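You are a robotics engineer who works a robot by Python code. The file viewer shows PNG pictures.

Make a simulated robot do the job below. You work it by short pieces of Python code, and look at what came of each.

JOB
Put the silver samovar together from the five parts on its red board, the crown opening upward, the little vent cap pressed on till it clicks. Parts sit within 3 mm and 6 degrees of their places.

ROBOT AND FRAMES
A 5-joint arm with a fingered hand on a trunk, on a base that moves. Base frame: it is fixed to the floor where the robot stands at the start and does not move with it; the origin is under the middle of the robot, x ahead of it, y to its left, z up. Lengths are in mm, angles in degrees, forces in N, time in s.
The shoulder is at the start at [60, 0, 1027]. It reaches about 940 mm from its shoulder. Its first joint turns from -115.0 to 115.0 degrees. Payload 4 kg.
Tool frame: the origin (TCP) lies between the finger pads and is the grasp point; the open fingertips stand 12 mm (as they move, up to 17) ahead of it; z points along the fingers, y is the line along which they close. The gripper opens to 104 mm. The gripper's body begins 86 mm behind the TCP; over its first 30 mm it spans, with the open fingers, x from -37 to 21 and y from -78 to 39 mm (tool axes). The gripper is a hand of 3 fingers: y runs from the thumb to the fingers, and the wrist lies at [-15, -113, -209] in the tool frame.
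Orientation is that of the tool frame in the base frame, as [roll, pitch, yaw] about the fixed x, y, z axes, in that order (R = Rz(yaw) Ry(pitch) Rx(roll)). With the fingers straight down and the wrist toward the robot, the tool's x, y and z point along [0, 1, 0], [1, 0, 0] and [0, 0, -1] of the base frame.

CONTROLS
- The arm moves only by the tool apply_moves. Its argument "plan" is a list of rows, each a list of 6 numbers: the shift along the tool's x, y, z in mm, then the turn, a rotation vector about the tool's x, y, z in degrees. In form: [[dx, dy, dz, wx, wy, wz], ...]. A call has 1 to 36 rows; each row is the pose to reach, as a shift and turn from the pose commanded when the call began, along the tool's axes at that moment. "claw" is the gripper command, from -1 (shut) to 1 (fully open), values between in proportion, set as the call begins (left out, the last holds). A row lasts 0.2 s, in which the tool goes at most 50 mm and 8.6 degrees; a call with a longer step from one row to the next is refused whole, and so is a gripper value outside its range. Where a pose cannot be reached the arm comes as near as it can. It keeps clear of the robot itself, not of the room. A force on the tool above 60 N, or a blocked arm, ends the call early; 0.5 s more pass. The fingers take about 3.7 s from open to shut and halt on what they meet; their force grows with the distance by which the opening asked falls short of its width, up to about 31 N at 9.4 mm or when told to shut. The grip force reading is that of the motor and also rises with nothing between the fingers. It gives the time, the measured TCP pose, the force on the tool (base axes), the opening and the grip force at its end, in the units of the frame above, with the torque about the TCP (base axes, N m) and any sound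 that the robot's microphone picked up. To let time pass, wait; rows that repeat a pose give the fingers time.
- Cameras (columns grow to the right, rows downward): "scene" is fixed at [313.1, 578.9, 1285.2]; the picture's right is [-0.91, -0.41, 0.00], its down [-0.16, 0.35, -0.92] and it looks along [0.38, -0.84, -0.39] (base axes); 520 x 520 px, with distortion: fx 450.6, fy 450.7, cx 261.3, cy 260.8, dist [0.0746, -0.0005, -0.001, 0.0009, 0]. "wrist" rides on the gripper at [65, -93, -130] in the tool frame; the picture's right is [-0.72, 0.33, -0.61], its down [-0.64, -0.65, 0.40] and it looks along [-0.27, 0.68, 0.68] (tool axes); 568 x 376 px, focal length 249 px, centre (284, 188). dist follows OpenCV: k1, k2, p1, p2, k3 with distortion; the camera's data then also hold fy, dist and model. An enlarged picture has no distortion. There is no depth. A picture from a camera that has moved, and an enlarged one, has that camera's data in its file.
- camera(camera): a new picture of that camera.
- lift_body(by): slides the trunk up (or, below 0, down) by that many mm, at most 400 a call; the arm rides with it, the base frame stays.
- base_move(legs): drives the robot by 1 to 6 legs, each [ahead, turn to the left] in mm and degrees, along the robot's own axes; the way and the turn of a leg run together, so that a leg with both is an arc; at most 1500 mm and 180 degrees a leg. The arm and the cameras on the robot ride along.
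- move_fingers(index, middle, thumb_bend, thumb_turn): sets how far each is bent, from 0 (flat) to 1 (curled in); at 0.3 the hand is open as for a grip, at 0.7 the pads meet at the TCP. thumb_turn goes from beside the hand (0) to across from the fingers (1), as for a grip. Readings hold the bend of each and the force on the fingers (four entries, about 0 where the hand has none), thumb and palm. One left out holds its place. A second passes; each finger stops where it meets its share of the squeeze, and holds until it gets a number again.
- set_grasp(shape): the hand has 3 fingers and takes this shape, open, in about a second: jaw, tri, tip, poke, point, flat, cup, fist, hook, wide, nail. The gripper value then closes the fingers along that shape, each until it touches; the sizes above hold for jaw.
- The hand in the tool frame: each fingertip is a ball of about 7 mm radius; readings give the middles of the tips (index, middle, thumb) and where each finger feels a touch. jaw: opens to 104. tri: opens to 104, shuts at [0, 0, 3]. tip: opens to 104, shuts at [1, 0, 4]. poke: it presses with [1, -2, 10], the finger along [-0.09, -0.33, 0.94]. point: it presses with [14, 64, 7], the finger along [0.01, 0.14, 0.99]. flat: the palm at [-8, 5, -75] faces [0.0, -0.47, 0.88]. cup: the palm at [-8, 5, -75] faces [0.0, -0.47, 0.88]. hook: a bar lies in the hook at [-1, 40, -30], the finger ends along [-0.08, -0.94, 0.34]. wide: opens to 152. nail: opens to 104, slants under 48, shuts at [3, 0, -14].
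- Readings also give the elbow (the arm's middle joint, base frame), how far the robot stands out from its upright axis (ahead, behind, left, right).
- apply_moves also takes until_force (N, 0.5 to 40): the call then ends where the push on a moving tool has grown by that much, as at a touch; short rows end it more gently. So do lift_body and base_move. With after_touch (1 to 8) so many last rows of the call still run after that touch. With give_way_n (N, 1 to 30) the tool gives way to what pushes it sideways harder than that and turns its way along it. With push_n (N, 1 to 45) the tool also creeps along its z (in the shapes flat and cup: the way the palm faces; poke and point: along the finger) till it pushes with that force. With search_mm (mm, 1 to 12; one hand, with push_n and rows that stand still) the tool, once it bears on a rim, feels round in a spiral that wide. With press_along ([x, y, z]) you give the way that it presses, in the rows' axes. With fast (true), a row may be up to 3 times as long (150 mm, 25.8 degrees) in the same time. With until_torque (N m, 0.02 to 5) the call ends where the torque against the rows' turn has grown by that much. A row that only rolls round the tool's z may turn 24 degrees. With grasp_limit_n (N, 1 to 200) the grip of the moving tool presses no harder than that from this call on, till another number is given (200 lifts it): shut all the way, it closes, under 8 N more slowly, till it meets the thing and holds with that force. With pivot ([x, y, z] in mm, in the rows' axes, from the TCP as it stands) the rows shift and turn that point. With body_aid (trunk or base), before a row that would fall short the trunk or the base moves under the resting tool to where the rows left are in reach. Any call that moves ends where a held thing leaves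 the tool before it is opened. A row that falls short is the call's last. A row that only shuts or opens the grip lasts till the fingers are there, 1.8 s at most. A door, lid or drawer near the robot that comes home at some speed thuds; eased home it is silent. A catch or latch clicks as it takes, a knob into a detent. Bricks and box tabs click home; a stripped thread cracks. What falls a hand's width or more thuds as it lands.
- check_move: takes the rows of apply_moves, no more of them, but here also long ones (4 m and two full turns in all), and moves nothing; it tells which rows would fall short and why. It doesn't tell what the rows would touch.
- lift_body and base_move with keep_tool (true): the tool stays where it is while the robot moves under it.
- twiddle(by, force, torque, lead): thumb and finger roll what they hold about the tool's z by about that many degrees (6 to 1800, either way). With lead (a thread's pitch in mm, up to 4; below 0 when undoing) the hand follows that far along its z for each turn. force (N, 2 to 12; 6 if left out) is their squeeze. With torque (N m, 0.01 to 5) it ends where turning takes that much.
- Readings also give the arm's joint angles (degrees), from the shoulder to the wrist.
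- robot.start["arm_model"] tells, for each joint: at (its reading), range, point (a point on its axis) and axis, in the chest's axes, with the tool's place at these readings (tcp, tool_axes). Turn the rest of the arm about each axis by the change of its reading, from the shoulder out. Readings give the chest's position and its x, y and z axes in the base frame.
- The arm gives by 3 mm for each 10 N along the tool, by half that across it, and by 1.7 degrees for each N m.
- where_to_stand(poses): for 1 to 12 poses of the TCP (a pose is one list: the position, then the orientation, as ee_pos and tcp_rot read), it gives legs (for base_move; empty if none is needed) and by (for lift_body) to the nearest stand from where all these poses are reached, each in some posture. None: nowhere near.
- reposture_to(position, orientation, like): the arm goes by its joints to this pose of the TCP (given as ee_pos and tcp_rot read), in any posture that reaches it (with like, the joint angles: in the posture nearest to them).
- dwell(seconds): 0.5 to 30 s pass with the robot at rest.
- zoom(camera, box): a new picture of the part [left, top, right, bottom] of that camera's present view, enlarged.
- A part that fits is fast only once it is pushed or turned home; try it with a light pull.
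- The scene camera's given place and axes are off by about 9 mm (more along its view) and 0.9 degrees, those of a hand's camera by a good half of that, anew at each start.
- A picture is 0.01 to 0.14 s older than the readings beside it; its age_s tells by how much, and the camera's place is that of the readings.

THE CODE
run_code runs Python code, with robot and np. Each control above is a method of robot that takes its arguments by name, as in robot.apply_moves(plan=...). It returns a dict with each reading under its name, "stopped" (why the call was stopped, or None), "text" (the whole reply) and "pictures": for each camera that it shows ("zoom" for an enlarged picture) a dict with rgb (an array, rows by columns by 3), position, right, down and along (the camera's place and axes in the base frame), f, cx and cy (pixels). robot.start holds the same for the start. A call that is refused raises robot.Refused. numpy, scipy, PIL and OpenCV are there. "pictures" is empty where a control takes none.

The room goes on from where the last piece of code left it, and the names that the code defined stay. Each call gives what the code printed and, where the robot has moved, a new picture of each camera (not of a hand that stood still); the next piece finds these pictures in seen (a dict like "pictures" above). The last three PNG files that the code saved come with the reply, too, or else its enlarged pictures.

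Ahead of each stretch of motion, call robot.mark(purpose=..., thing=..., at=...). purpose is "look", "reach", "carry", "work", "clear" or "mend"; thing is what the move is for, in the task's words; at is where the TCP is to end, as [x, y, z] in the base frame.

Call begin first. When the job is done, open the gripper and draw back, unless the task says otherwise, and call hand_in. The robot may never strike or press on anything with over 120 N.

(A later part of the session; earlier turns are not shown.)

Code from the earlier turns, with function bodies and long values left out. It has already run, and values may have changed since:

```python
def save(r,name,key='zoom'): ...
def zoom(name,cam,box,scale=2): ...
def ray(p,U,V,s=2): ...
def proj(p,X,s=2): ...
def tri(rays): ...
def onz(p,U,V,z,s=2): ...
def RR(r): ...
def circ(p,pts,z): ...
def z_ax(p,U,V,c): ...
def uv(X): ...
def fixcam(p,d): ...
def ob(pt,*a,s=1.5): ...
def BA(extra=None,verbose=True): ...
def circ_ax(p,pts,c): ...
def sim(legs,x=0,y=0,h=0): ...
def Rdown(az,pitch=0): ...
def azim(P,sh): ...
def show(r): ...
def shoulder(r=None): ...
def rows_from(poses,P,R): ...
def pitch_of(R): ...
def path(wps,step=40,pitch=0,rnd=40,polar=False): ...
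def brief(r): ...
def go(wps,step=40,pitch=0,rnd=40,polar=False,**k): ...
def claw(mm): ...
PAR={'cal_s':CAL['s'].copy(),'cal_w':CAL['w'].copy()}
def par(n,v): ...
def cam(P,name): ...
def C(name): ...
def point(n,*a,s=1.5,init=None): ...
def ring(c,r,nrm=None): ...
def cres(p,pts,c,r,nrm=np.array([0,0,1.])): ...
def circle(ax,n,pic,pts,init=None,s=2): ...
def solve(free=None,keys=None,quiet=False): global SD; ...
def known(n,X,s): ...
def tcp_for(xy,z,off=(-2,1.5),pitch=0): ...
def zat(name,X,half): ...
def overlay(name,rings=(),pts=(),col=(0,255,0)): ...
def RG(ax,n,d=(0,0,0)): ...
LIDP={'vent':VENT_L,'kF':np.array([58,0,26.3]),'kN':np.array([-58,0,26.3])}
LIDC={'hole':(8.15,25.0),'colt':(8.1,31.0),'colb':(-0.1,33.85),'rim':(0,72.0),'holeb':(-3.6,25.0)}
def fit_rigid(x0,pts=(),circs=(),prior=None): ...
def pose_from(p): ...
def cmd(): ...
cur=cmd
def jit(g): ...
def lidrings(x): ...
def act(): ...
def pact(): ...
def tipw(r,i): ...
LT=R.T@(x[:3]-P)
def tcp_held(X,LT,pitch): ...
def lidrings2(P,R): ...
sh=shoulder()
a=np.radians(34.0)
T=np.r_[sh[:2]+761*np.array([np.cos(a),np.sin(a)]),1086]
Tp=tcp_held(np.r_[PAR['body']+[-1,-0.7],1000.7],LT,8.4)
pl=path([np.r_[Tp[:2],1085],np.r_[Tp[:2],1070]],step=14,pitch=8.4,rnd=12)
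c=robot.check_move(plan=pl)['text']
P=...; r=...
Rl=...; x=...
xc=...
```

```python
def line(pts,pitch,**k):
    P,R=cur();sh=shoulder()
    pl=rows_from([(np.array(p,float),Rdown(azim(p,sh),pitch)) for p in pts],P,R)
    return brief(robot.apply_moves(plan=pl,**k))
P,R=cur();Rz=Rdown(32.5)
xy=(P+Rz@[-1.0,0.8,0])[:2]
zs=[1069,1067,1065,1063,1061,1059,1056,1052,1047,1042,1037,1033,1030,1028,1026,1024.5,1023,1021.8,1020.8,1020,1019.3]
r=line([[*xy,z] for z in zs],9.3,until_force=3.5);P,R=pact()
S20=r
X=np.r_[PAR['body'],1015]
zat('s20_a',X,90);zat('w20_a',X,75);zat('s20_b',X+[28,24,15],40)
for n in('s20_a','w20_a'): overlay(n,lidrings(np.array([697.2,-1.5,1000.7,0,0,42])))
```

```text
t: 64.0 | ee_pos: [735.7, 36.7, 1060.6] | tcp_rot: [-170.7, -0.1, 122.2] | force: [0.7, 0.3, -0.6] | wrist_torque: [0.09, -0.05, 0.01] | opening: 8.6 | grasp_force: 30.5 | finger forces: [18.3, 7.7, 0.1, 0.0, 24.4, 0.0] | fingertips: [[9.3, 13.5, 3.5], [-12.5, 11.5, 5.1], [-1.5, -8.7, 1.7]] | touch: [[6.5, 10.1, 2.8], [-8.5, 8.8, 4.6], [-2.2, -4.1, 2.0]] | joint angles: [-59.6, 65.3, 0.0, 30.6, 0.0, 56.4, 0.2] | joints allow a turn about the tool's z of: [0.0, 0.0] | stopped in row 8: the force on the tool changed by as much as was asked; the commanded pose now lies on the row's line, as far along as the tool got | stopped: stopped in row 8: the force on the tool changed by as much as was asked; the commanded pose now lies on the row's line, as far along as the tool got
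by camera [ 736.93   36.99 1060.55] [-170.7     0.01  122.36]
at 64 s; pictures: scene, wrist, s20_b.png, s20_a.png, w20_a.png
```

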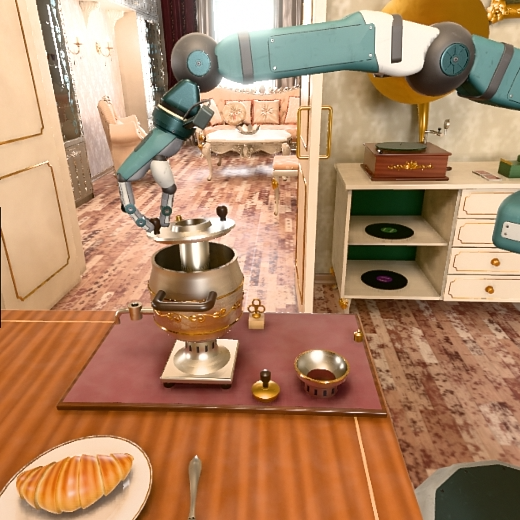

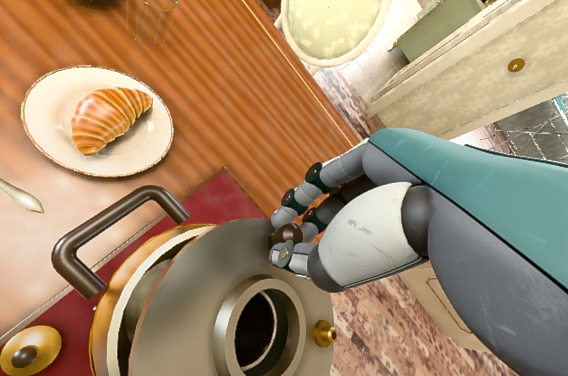

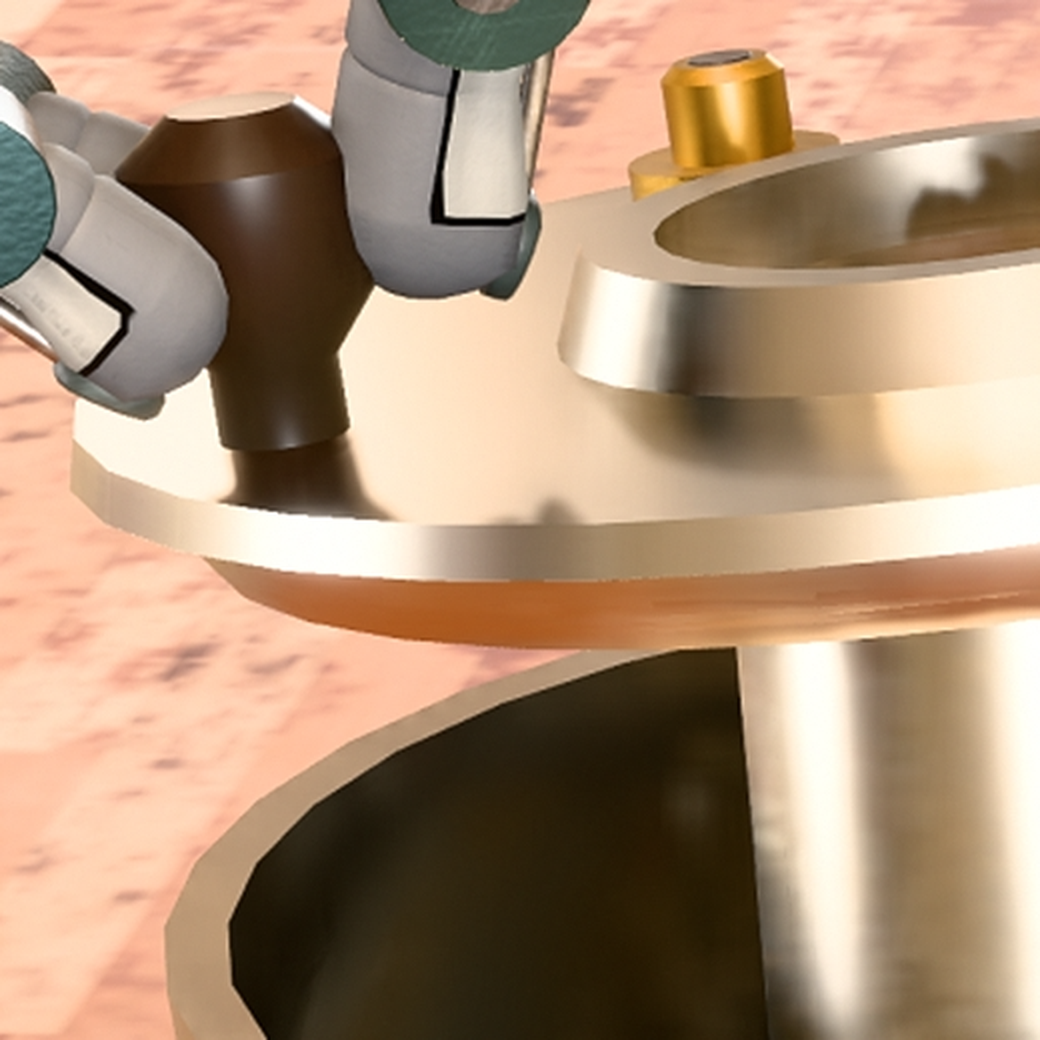

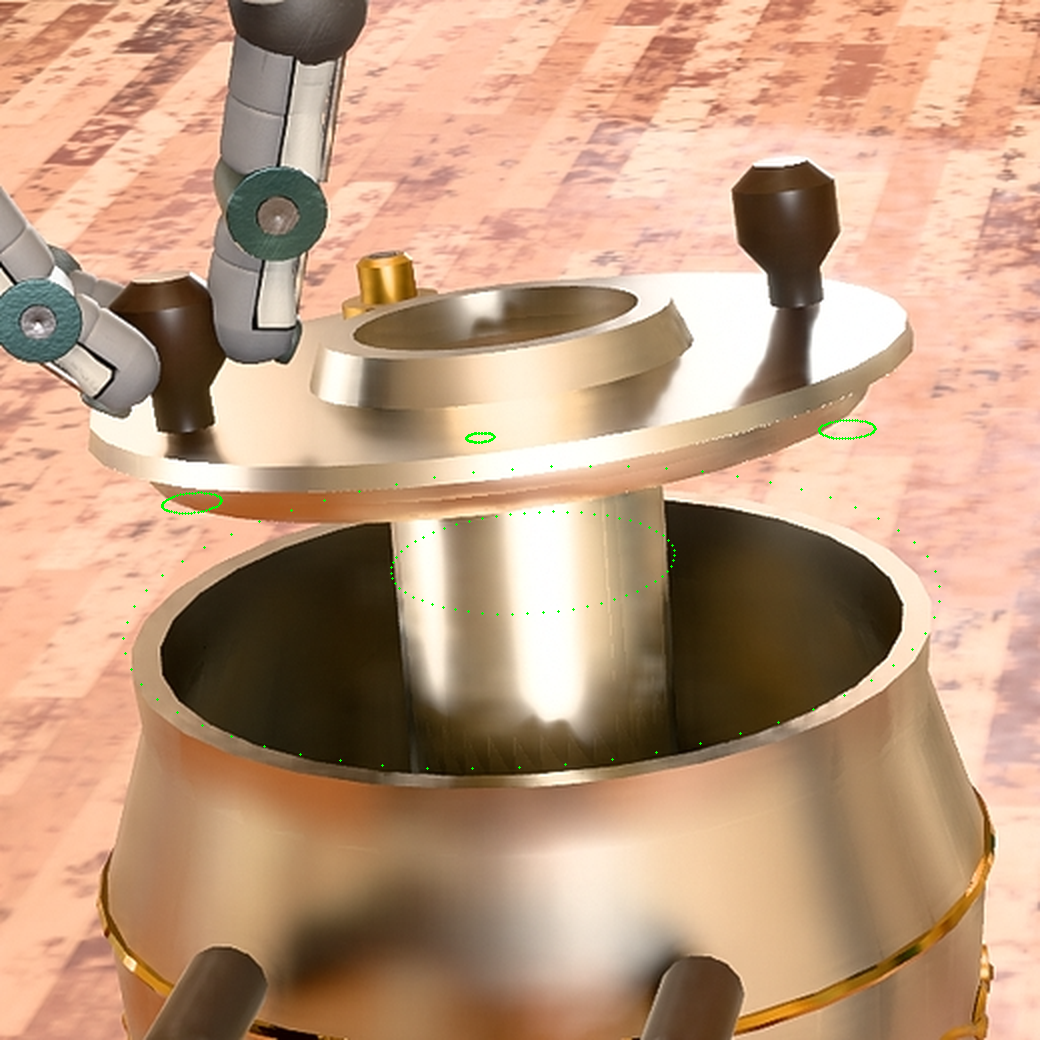

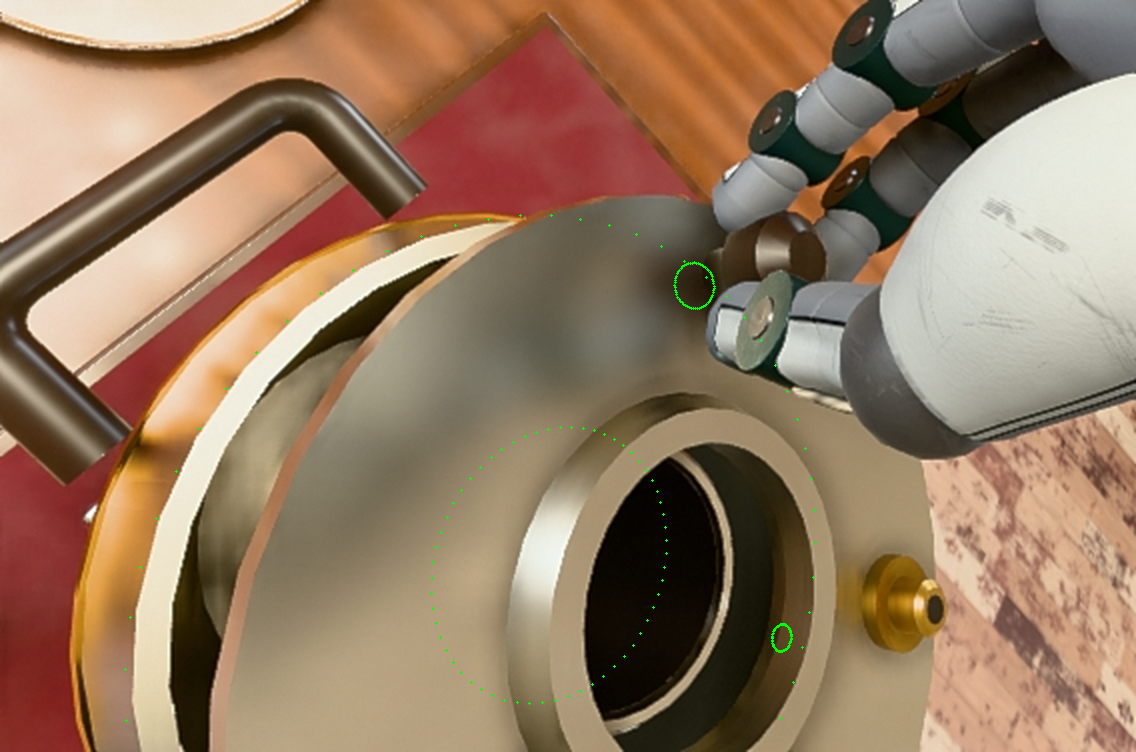

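```python
x,Rl=fit_rigid([700,-8,1045,8,-3,50],pts=[(LIDP['kN'],'s20_a',780,161),(LIDP['kF'],'s20_b',229,107),(LIDP['vent'],'s20_b',719,57),(LIDP['vent'],'w20_a',935,608)],
 circs=[(LIDC['hole'],'s20_a',[(355,336),(400,308),(490,290),(580,286),(637,301),(590,330),(490,348),(400,350)]),(LIDC['hole'],'w20_a',[(585,630),(600,550),(645,475),(715,442),(780,475),(814,590),(790,690),(750,745),(600,710)])])
P,R=act()
print('hole bottom rel. chimney (level frame)',Rdown(32.4).T@(x[:3]-3.6*Rl[:,2]-[697.3,-1.6,1040.5]),'tilt',np.degrees(Rdown(32.4).T@Rl[:,2]),'knob mid',R.T@(x[:3]+Rl@[58,0,17]-P))
for t in S20['fingertips']: print(Rl.T@(P+R@t-x[:3])-[58,0,0])
print(cur()[0])
```

```text
fit [ 705.33   -8.46 1042.74    3.32    6.88   54.79] +- [0.15 0.16 0.14 0.11 0.16 0.13] rms 0.5254179795745907
hole bottom rel. chimney (level frame) [-9.69  2.85  1.32] tilt [ -6.47   4.02 -56.79] knob mid [-1.2   4.05  1.59]
[12.42  5.78 13.06]
[  2.04 -13.53  14.13]
[-11.8    4.73  18.08]
[ 738.03   35.84 1060.02]
at 64 s; pictures: scene, wrist
```

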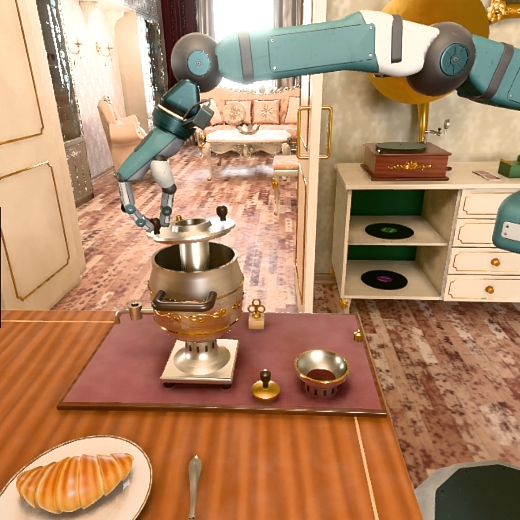

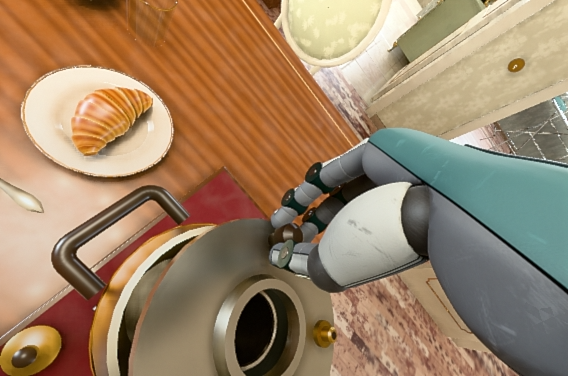

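```python
r=brief(robot.dwell(seconds=0.5));P,R=pact()
zat('s21_a',X,90);zat('w21_a',X,75)
for n in('s21_a','w21_a'): overlay(n,lidrings(x))
```

```text
t: 64.5 | ee_pos: [735.9, 36.7, 1060.4] | tcp_rot: [-170.8, 0.0, 122.4] | force: [0.4, 0.0, -0.6] | mean force: [0.25, -0.08, -0.92] | wrist_torque: [0.1, -0.04, -0.01] | opening: 8.5 | grasp_force: 31.4 | finger forces: [18.7, 6.5, 0.1, 0.0, 24.3, 0.1] | fingertips: [[9.3, 13.5, 3.5], [-12.5, 11.5, 5.1], [-1.0, -9.5, 2.3]] | touch: [[5.8, 9.9, 3.9], [-9.4, 7.4, 4.4], [-1.2, -5.1, 2.5]] | joint angles: [-59.6, 65.3, 0.0, 30.6, 0.0, 56.3, 0.2] | stopped: None
by camera [ 737.09   37.   1060.38] [-170.71    0.03  122.37]
at 64 s; pictures: scene, wrist, s21_a.png, w21_a.png
```

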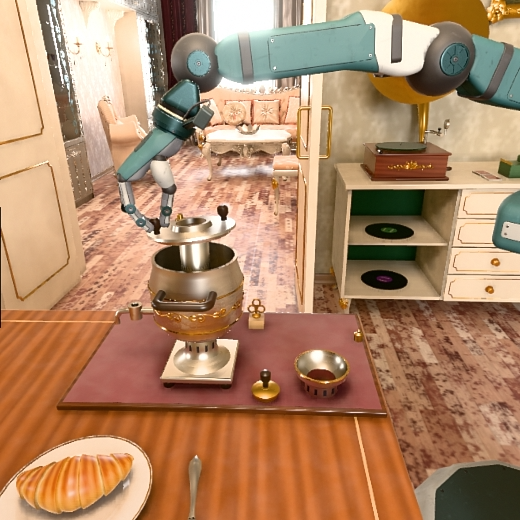

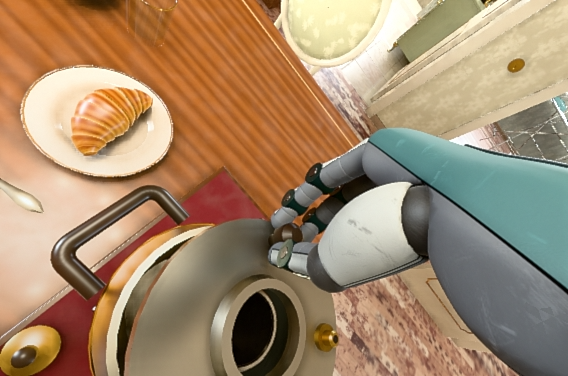

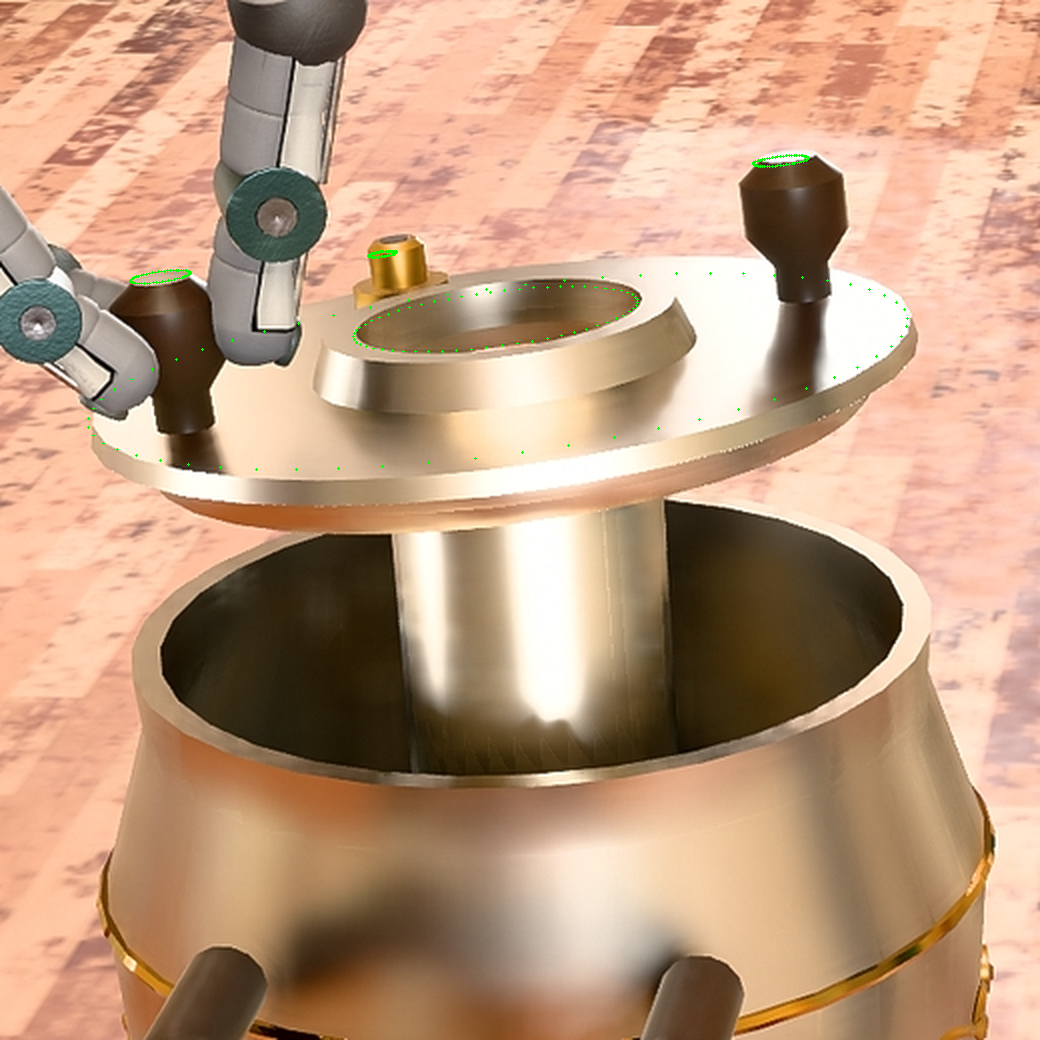

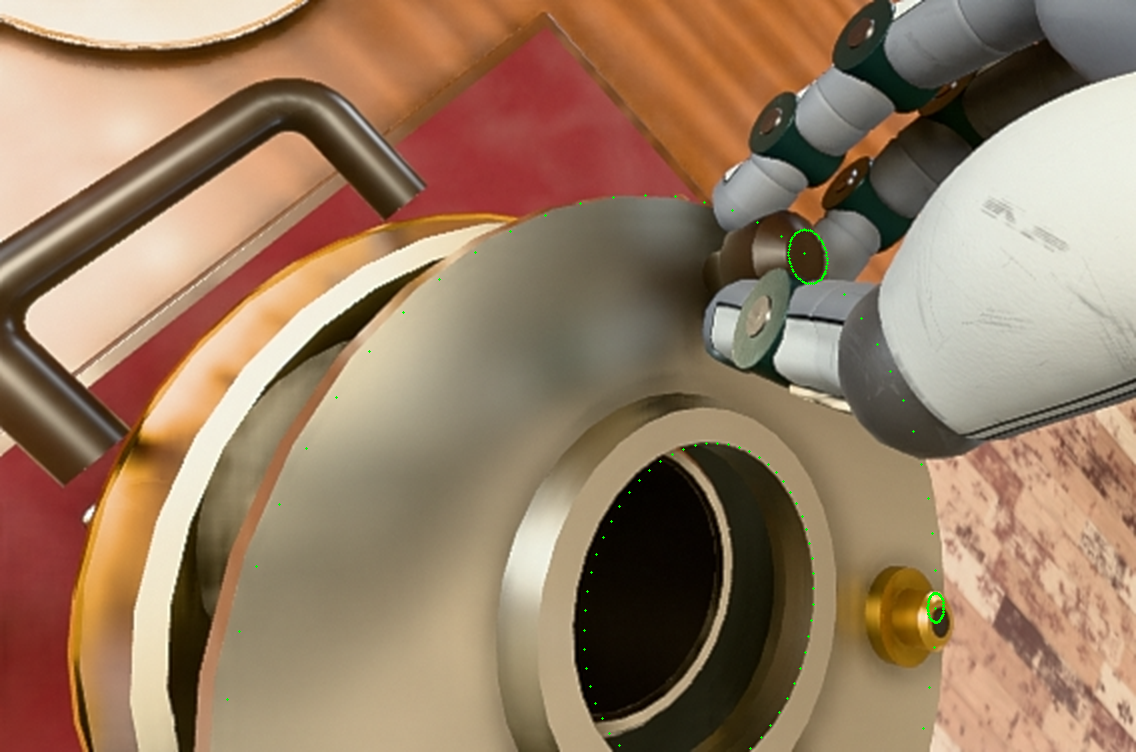

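```python
P,R=cur();Rz=Rdown(32.4)
D=Rz@[9.8,-2.9,-1.3]
r=line([P+D*t for t in (0.12,0.3,0.5,0.7,0.88,1)],7.5,until_force=5);P,R=pact()
zat('s22_a',X,90);zat('w22_a',X+[0,0,25],50)
for n in('s22_a','w22_a'): overlay(n,lidrings(np.array([697.3,-1.6,1042,0,0,53])))
```

```text
t: 66.9 | ee_pos: [730.0, 41.9, 1062.2] | tcp_rot: [-172.5, -0.2, 122.8] | force: [-0.2, 0.6, -2.4] | wrist_torque: [0.11, 0.0, -0.03] | opening: 5.2 | grasp_force: 31.2 | finger forces: [39.5, 35.5, 0.1, 0.1, 22.7, 0.0] | fingertips: [[10.7, 15.2, 5.2], [-12.3, 10.9, 3.1], [-3.7, -4.5, 0.7]] | touch: [[7.6, 14.1, 4.6], [-7.8, 9.6, 2.6], [-2.7, 0.5, 1.3]] | joint angles: [-60.3, 60.9, 0.0, 39.2, 0.0, 50.4, 0.3] | joints allow a turn about the tool's z of: [0.0, 0.0] | stopped: None
by camera [ 728.86   42.67 1061.69] [-172.45   -0.07  123.03]
at 67 s; pictures: scene, wrist, s22_a.png, w22_a.png
```

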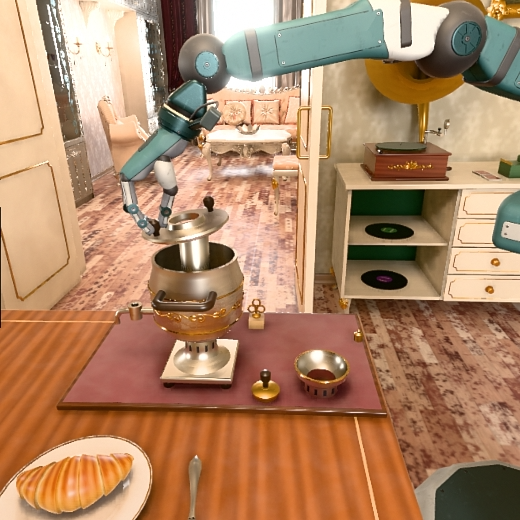

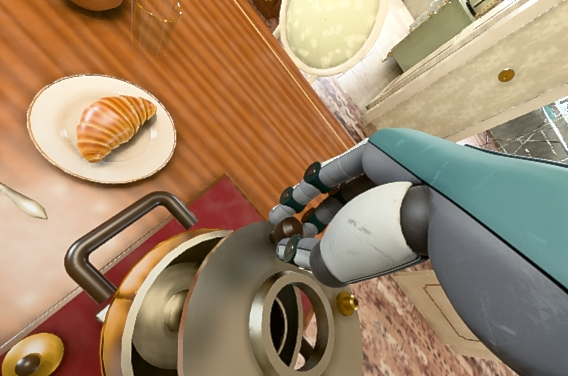

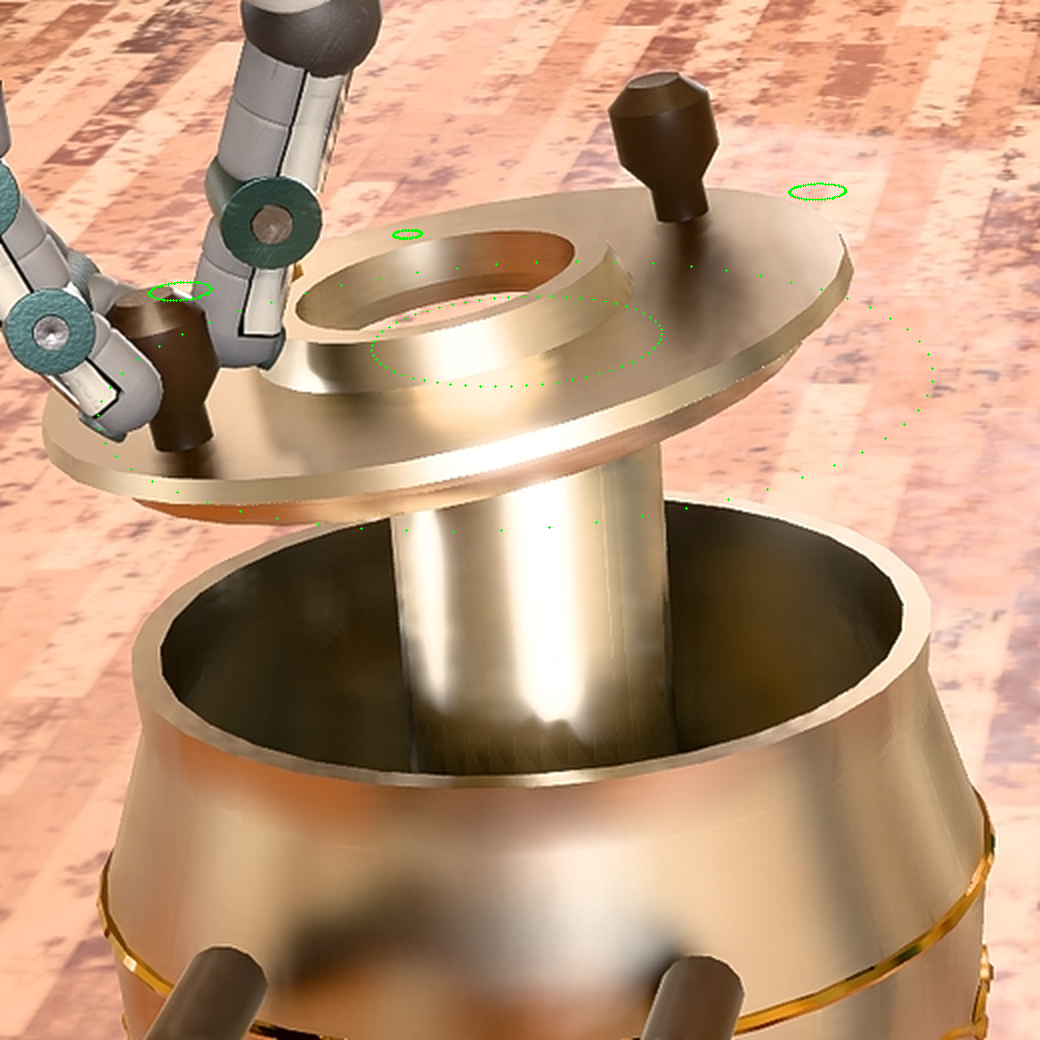

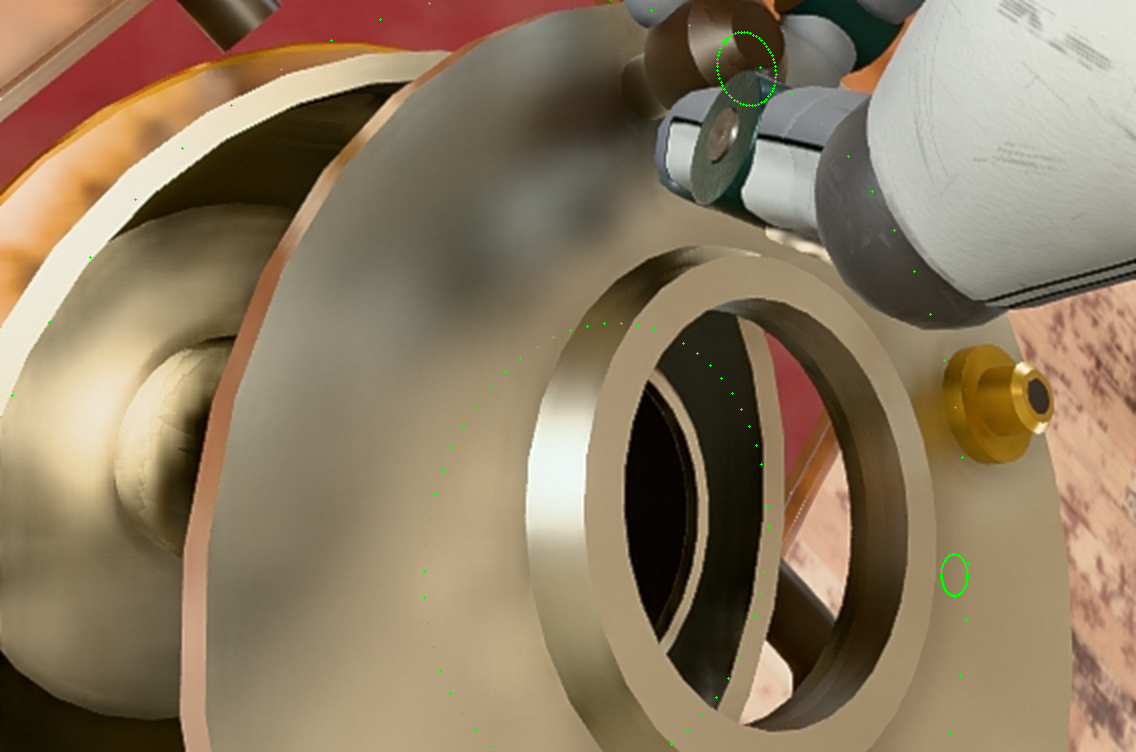

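```python
S22=r
x,Rl=fit_rigid([715,-12,1048,0,8,76],pts=[(LIDP['kN'],'s22_a',655,80),(LIDP['kF'],'s22_a',145,297),(LIDP['vent'],'w22_a',1038,396)],
 circs=[(LIDC['hole'],'s22_a',[(296,310),(330,272),(410,242),(500,229),(560,236),(575,252),(530,293),(440,321),(350,330)]),(LIDC['hole'],'w22_a',[(624,500),(635,410),(675,330),(738,297),(820,332),(885,430),(908,545),(890,650),(840,715),(785,731),(715,705),(655,630)])])
def report(x,Rl,r):
    P,R=act();Rz=Rdown(azim(P,shoulder()))
    print('hole bottom rel. chimney (level frame)',Rz.T@(x[:3]-3.6*Rl[:,2]-[697.3,-1.6,1040.5]),'tilt',np.degrees(Rz.T@Rl[:,2]),'knob mid',R.T@(x[:3]+Rl@[58,0,17]-P))
    for t in r['fingertips']: print(Rl.T@(P+R@t-x[:3])-[58,0,0])
    q=(ring([697.3,-1.6,1040.5],23)-x[:3])@Rl;m=np.linalg.norm(q[:,:2],axis=1)>26
    if m.any(): print('gap lid underside to chimney top',(-3.6-q[m,2]).min())
report(x,Rl,r);print(r['bend'])
```

```text
fit [ 716.81   -9.13 1048.74   -4.84    7.82   72.88] +- [0.17 0.17 0.18 0.2  0.26 0.2 ] rms 1.3446507209161918
hole bottom rel. chimney (level frame) [-16.97  11.62  -4.69] tilt [ -0.24   9.15 -56.56] knob mid [0.25 8.68 2.03]
[11.76  3.78 13.99]
[ -6.32 -11.08  16.02]
[-12.68   5.44  17.96]
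gap lid underside to chimney top 3.0610001779425704
[0.62, 0.68, 0.7, 1.0]
at 67 s; pictures: none, as the robot has not moved
```

```python
robot.mark(purpose='mend',thing='samovar lid',at=[711,50,1068])
CH=np.array([697.3,-1.6])
P,R=act();LT=R.T@(x[:3]-P);LRT=R.T@Rl
Tp=tcp_held(np.r_[CH,1049],LT,-0.5);print(Tp)
r=go([Tp],step=5,pitch=-0.5);P,R=pact()
zat('s23_a',X,90);zat('w23_a',X+[0,0,28],55)
for n in('s23_a','w23_a'): overlay(n,lidrings2(P,R))
```

```text
[ 706.11   49.29 1067.14]
t: 69.5 | ee_pos: [706.9, 50.3, 1067.5] | tcp_rot: [179.5, 0.0, 124.6] | force: [-0.8, 0.1, -2.5] | wrist_torque: [0.12, 0.08, -0.01] | opening: 3.7 | grasp_force: 31.0 | finger forces: [44.8, 35.7, 0.0, 0.0, 26.6, 0.0] | fingertips: [[10.3, 14.3, 4.3], [-12.4, 9.1, 2.8], [-6.7, 2.8, -2.1]] | touch: [[6.8, 14.2, 2.9], [-10.8, 12.1, 0.7], [-6.1, 6.7, -1.3]] | joint angles: [-61.8, 49.2, 0.0, 62.2, 0.0, 31.1, 0.1] | joints allow a turn about the tool's z of: [0.0, 0.0] | stopped: None
by camera [ 706.5    48.44 1067.27] [179.53   0.08 124.55]
at 70 s; pictures: scene, wrist, s23_a.png, w23_a.png
```

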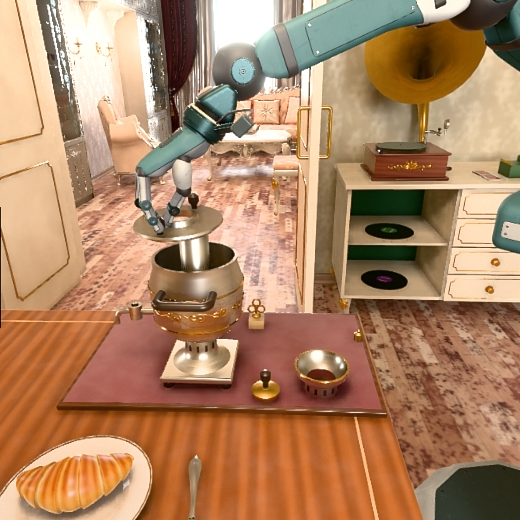

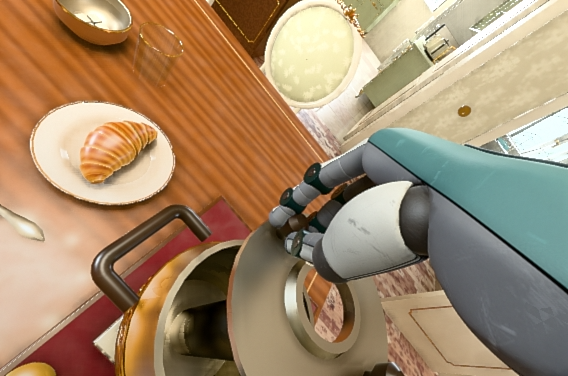

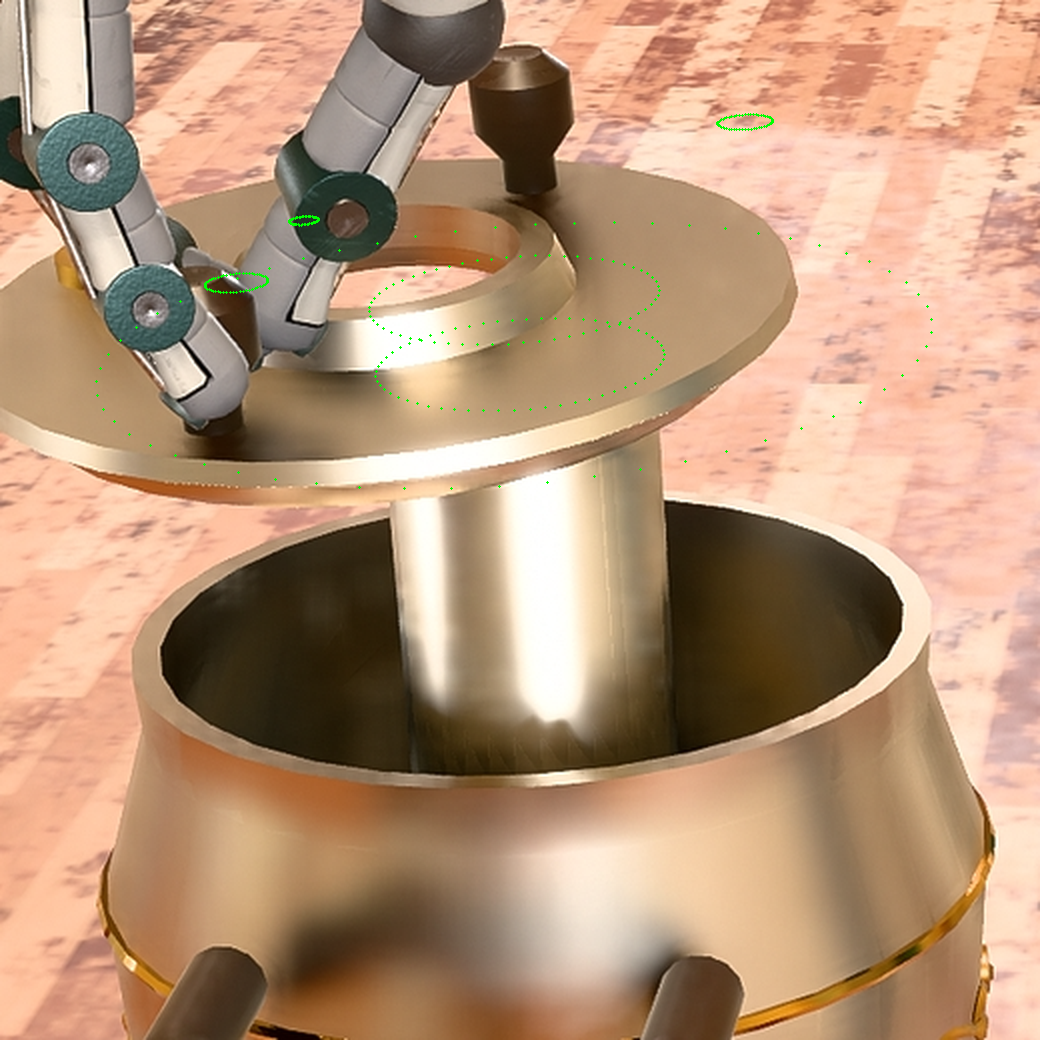

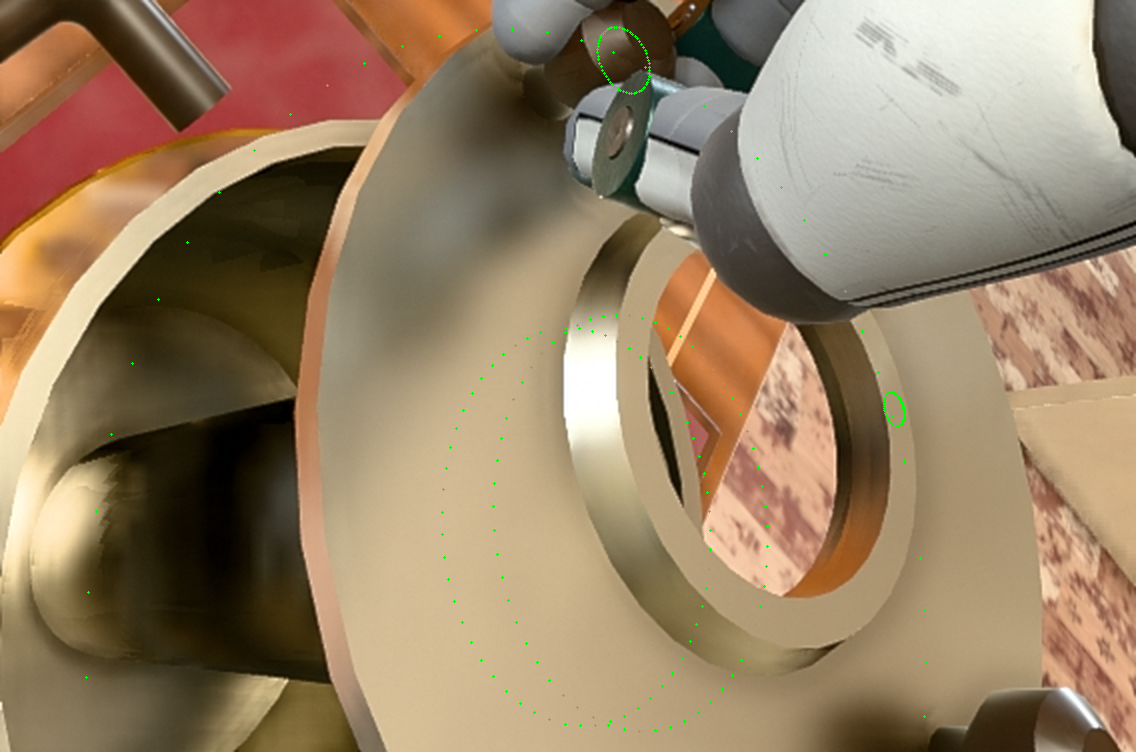

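```python
S23=r;A23=(P,R)
x,Rl=fit_rigid([724,-3,1050,0,0,98],pts=[(LIDP['kN'],'s23_a',519,52)],
 circs=[(LIDC['hole'],'s23_a',[(521,232),(470,205),(400,206),(450,291),(380,305),(335,309),(505,265)]),(LIDC['hole'],'w23_a',[(647,370),(660,295),(695,250),(660,450),(700,535),(750,585),(800,598),(860,565),(890,470),(878,380),(850,322)]),
 (LIDC['rim'],'s23_a',[(796,283),(780,240),(730,203),(650,175),(560,162),(100,447),(230,459),(370,456),(510,434),(630,400),(725,360)]),(LIDC['rim'],'w23_a',[(318,380),(325,290),(350,205),(385,130),(320,480),(335,580),(360,675)])])
LT=R.T@(x[:3]-P);LRT=R.T@Rl
print('knob mid',R.T@(x[:3]+Rl@[58,0,17]-P),'tilt',np.degrees(Rdown(34.5).T@Rl[:,2]))
Tn=tcp_held(np.r_[CH,1048],LT,-0.5);print(Tn)
if np.linalg.norm(Tn-Tp)<45:
    sh=shoulder()
    pl=rows_from([(Tp+(Tn-Tp)*t,Rdown(azim(Tp+(Tn-Tp)*t,sh),-0.5)) for t in (0.3,0.65,0.9,1)],Tp,Rdown(azim(Tp,sh),-0.5))
    r=brief(robot.apply_moves(plan=pl,grasp_limit_n=8));P,R=pact()
    zat('s24_a',X,90);zat('w24_a',X+[0,0,33],60)
    for n in('s24_a','w24_a'): overlay(n,lidrings2(P,R))
```

```text
fit [ 725.29   -3.05 1054.02   -4.01    0.22   95.2 ] +- [0.15 0.15 0.13 0.13 0.22 0.34] rms 1.0313716370604746
knob mid [-1.67 15.34  0.44] tilt [  3.18   2.45 -57.16]
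[ 677.28   49.4  1061.33]
t: 70.8 | ee_pos: [677.0, 49.8, 1060.6] | tcp_rot: [179.4, -0.1, 125.8] | force: [0.4, -0.1, -1.2] | wrist_torque: [0.04, 0.03, 0.0] | opening: 0.2 | grasp_force: 8.6 | finger forces: [33.8, 32.7, 0.0, 0.0, 2.3, 0.0] | fingertips: [[10.8, 17.0, 6.5], [-12.8, 10.5, 5.0], [0.1, 2.2, -0.8]] | touch: [[7.1, 16.9, 3.9], [-10.0, 16.2, 1.2], [-1.2, 8.0, 0.1]] | joint angles: [-63.1, 44.9, 0.0, 71.0, 0.0, 26.5, 0.2] | joints allow a turn about the tool's z of: [0.0, 0.0] | stopped: None
by camera [ 677.95   50.53 1060.86] [179.41  -0.09 125.82]
at 71 s; pictures: scene, wrist, s24_a.png, w24_a.png
```

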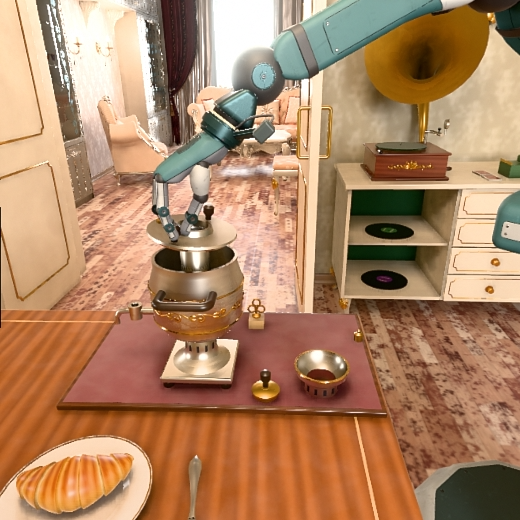

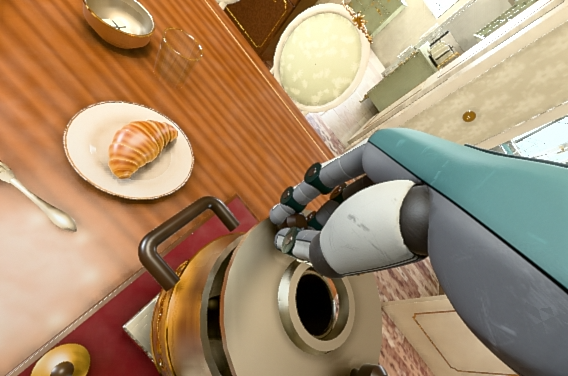

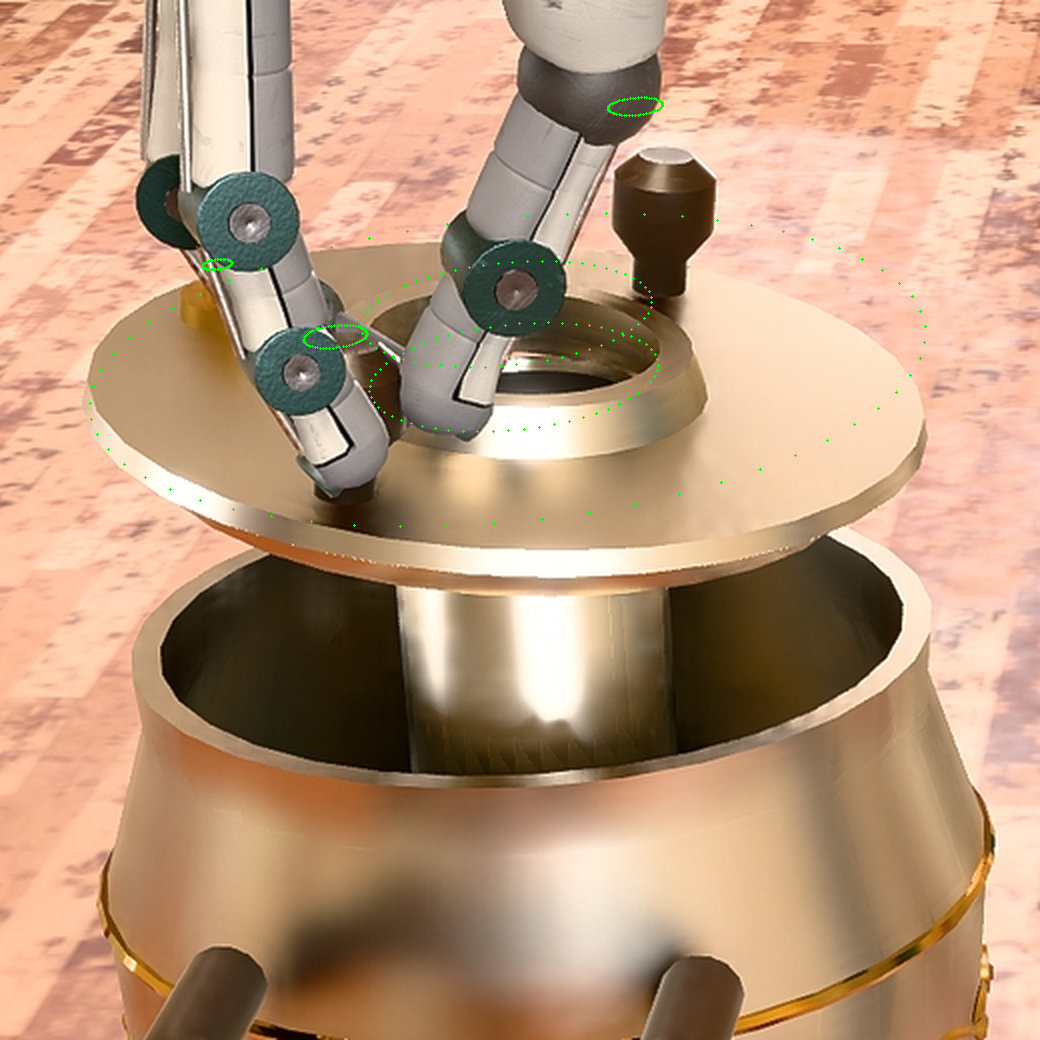

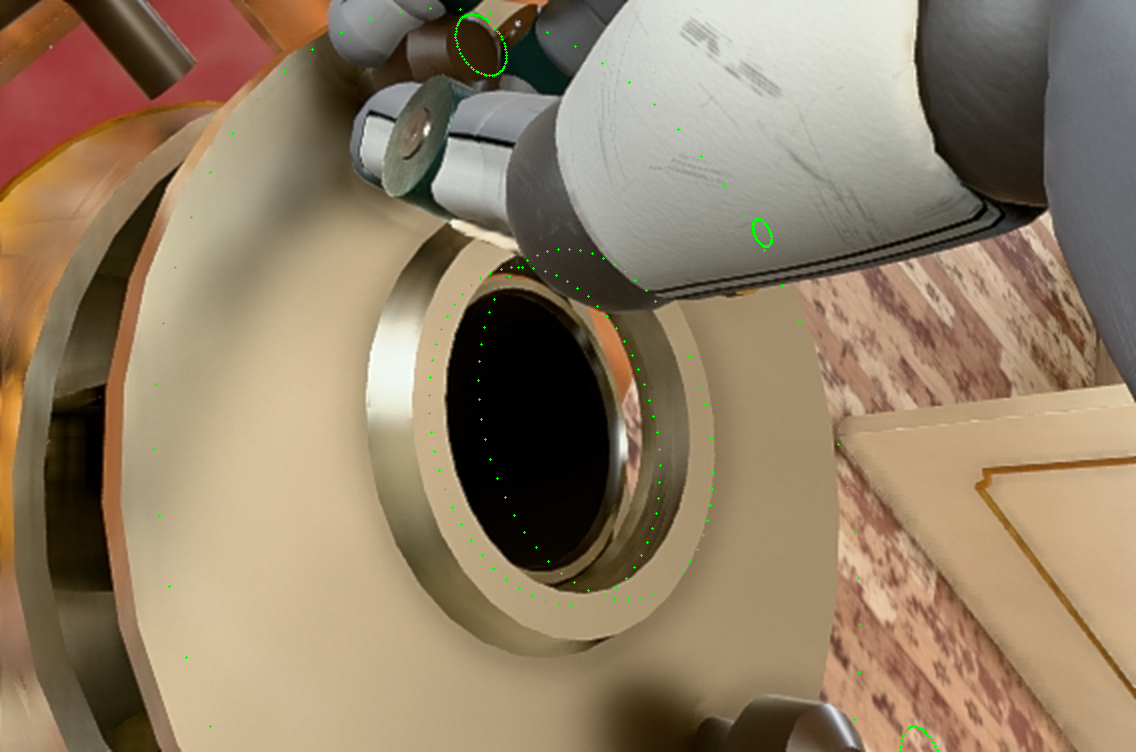

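```python
S24=r
x,Rl=fit_rigid([698,-1,1043,0,0,92],pts=[(LIDP['kN'],'s24_a',665,155)],
 circs=[(LIDC['hole'],'s24_a',[(366,325),(395,305),(430,296),(590,308),(640,330),(660,356),(630,382),(560,393),(505,392)]),(LIDC['hole'],'w24_a',[(446,390),(455,320),(485,272),(515,257),(460,480),(495,548),(545,585),(590,592),(650,560),(688,460),(680,370),(657,315)]),
 (LIDC['rim'],'s24_a',[(87,380),(100,425),(160,475),(290,525),(420,544),(560,547),(690,536),(810,505),(895,460),(922,420),(905,370),(840,320),(740,275),(330,245),(160,290)]),(LIDC['rim'],'w24_a',[(121,490),(124,400),(138,320),(160,243),(188,180),(130,580),(148,670)])])
report(x,Rl,r)
```

```text
fit [ 698.16    1.27 1042.88    0.61   -6.06   93.71] +- [0.13 0.15 0.13 0.14 0.18 0.32] rms 1.5648489713157212
hole bottom rel. chimney (level frame) [1.62 2.71 1.2 ] tilt [  3.06  -5.25 -56.97] knob mid [-1.74 16.8   1.03]
[10.74  7.   12.22]
[-12.71  -0.14  12.95]
[-6.21 13.11 20.11]
gap lid underside to chimney top -2.8462204697086815
at 71 s; pictures: none, as the robot has not moved
```

```python
robot.mark(purpose='carry',thing='samovar lid',at=[678,48,1018])
P,R=act();LT=R.T@(x[:3]-3.6*Rl[:,2]-P);LRT=R.T@Rl
T1=tcp_held(np.r_[CH,1039.3],LT,3.5);print(T1,P,Tn)
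T1=T1+0.5*(Tn-P)
sh=shoulder()
ps=[((Tn+T1)/2,1.5),(T1,3.5)]+[(T1-[0,0,d],3.5) for d in (1,2,3.5,5,7,9,11.5,14,16)]
pl=rows_from([(p,Rdown(azim(p,sh),pt)) for p,pt in ps],Tn,Rdown(azim(Tn,sh),-0.5))
r=brief(robot.apply_moves(plan=pl,until_force=3));P,R=pact()
zat('s25_a',X,90);zat('w25_a',X+[0,0,18],60)
for n in('s25_a','w25_a'): overlay(n,lidrings(np.array([697.3,-1.6,1027,0,0,94])))
```

```text
[ 677.88   48.52 1059.86] [ 677.95   50.53 1060.86] [ 677.28   49.4  1061.33]
t: 73.2 | ee_pos: [678.3, 48.1, 1045.1] | tcp_rot: [-176.6, -0.1, 125.8] | force: [-0.7, 0.6, -1.8] | wrist_torque: [0.06, 0.03, 0.01] | opening: 0.0 | grasp_force: 7.6 | finger forces: [32.5, 31.5, 0.0, 0.0, 2.8, 0.1] | fingertips: [[10.8, 17.0, 6.5], [-12.8, 10.5, 5.0], [1.3, 1.2, 0.3]] | touch: [[7.0, 16.8, 3.5], [-9.9, 15.7, 1.0], [0.1, 6.9, -0.3]] | joint angles: [-63.0, 48.1, 0.0, 66.7, 0.0, 31.5, 0.1] | joints allow a turn about the tool's z of: [0.0, 0.0] | stopped: None
by camera [ 676.99   49.13 1043.9 ] [-176.56   -0.04  125.88]
at 73 s; pictures: scene, wrist, s25_a.png, w25_a.png
```

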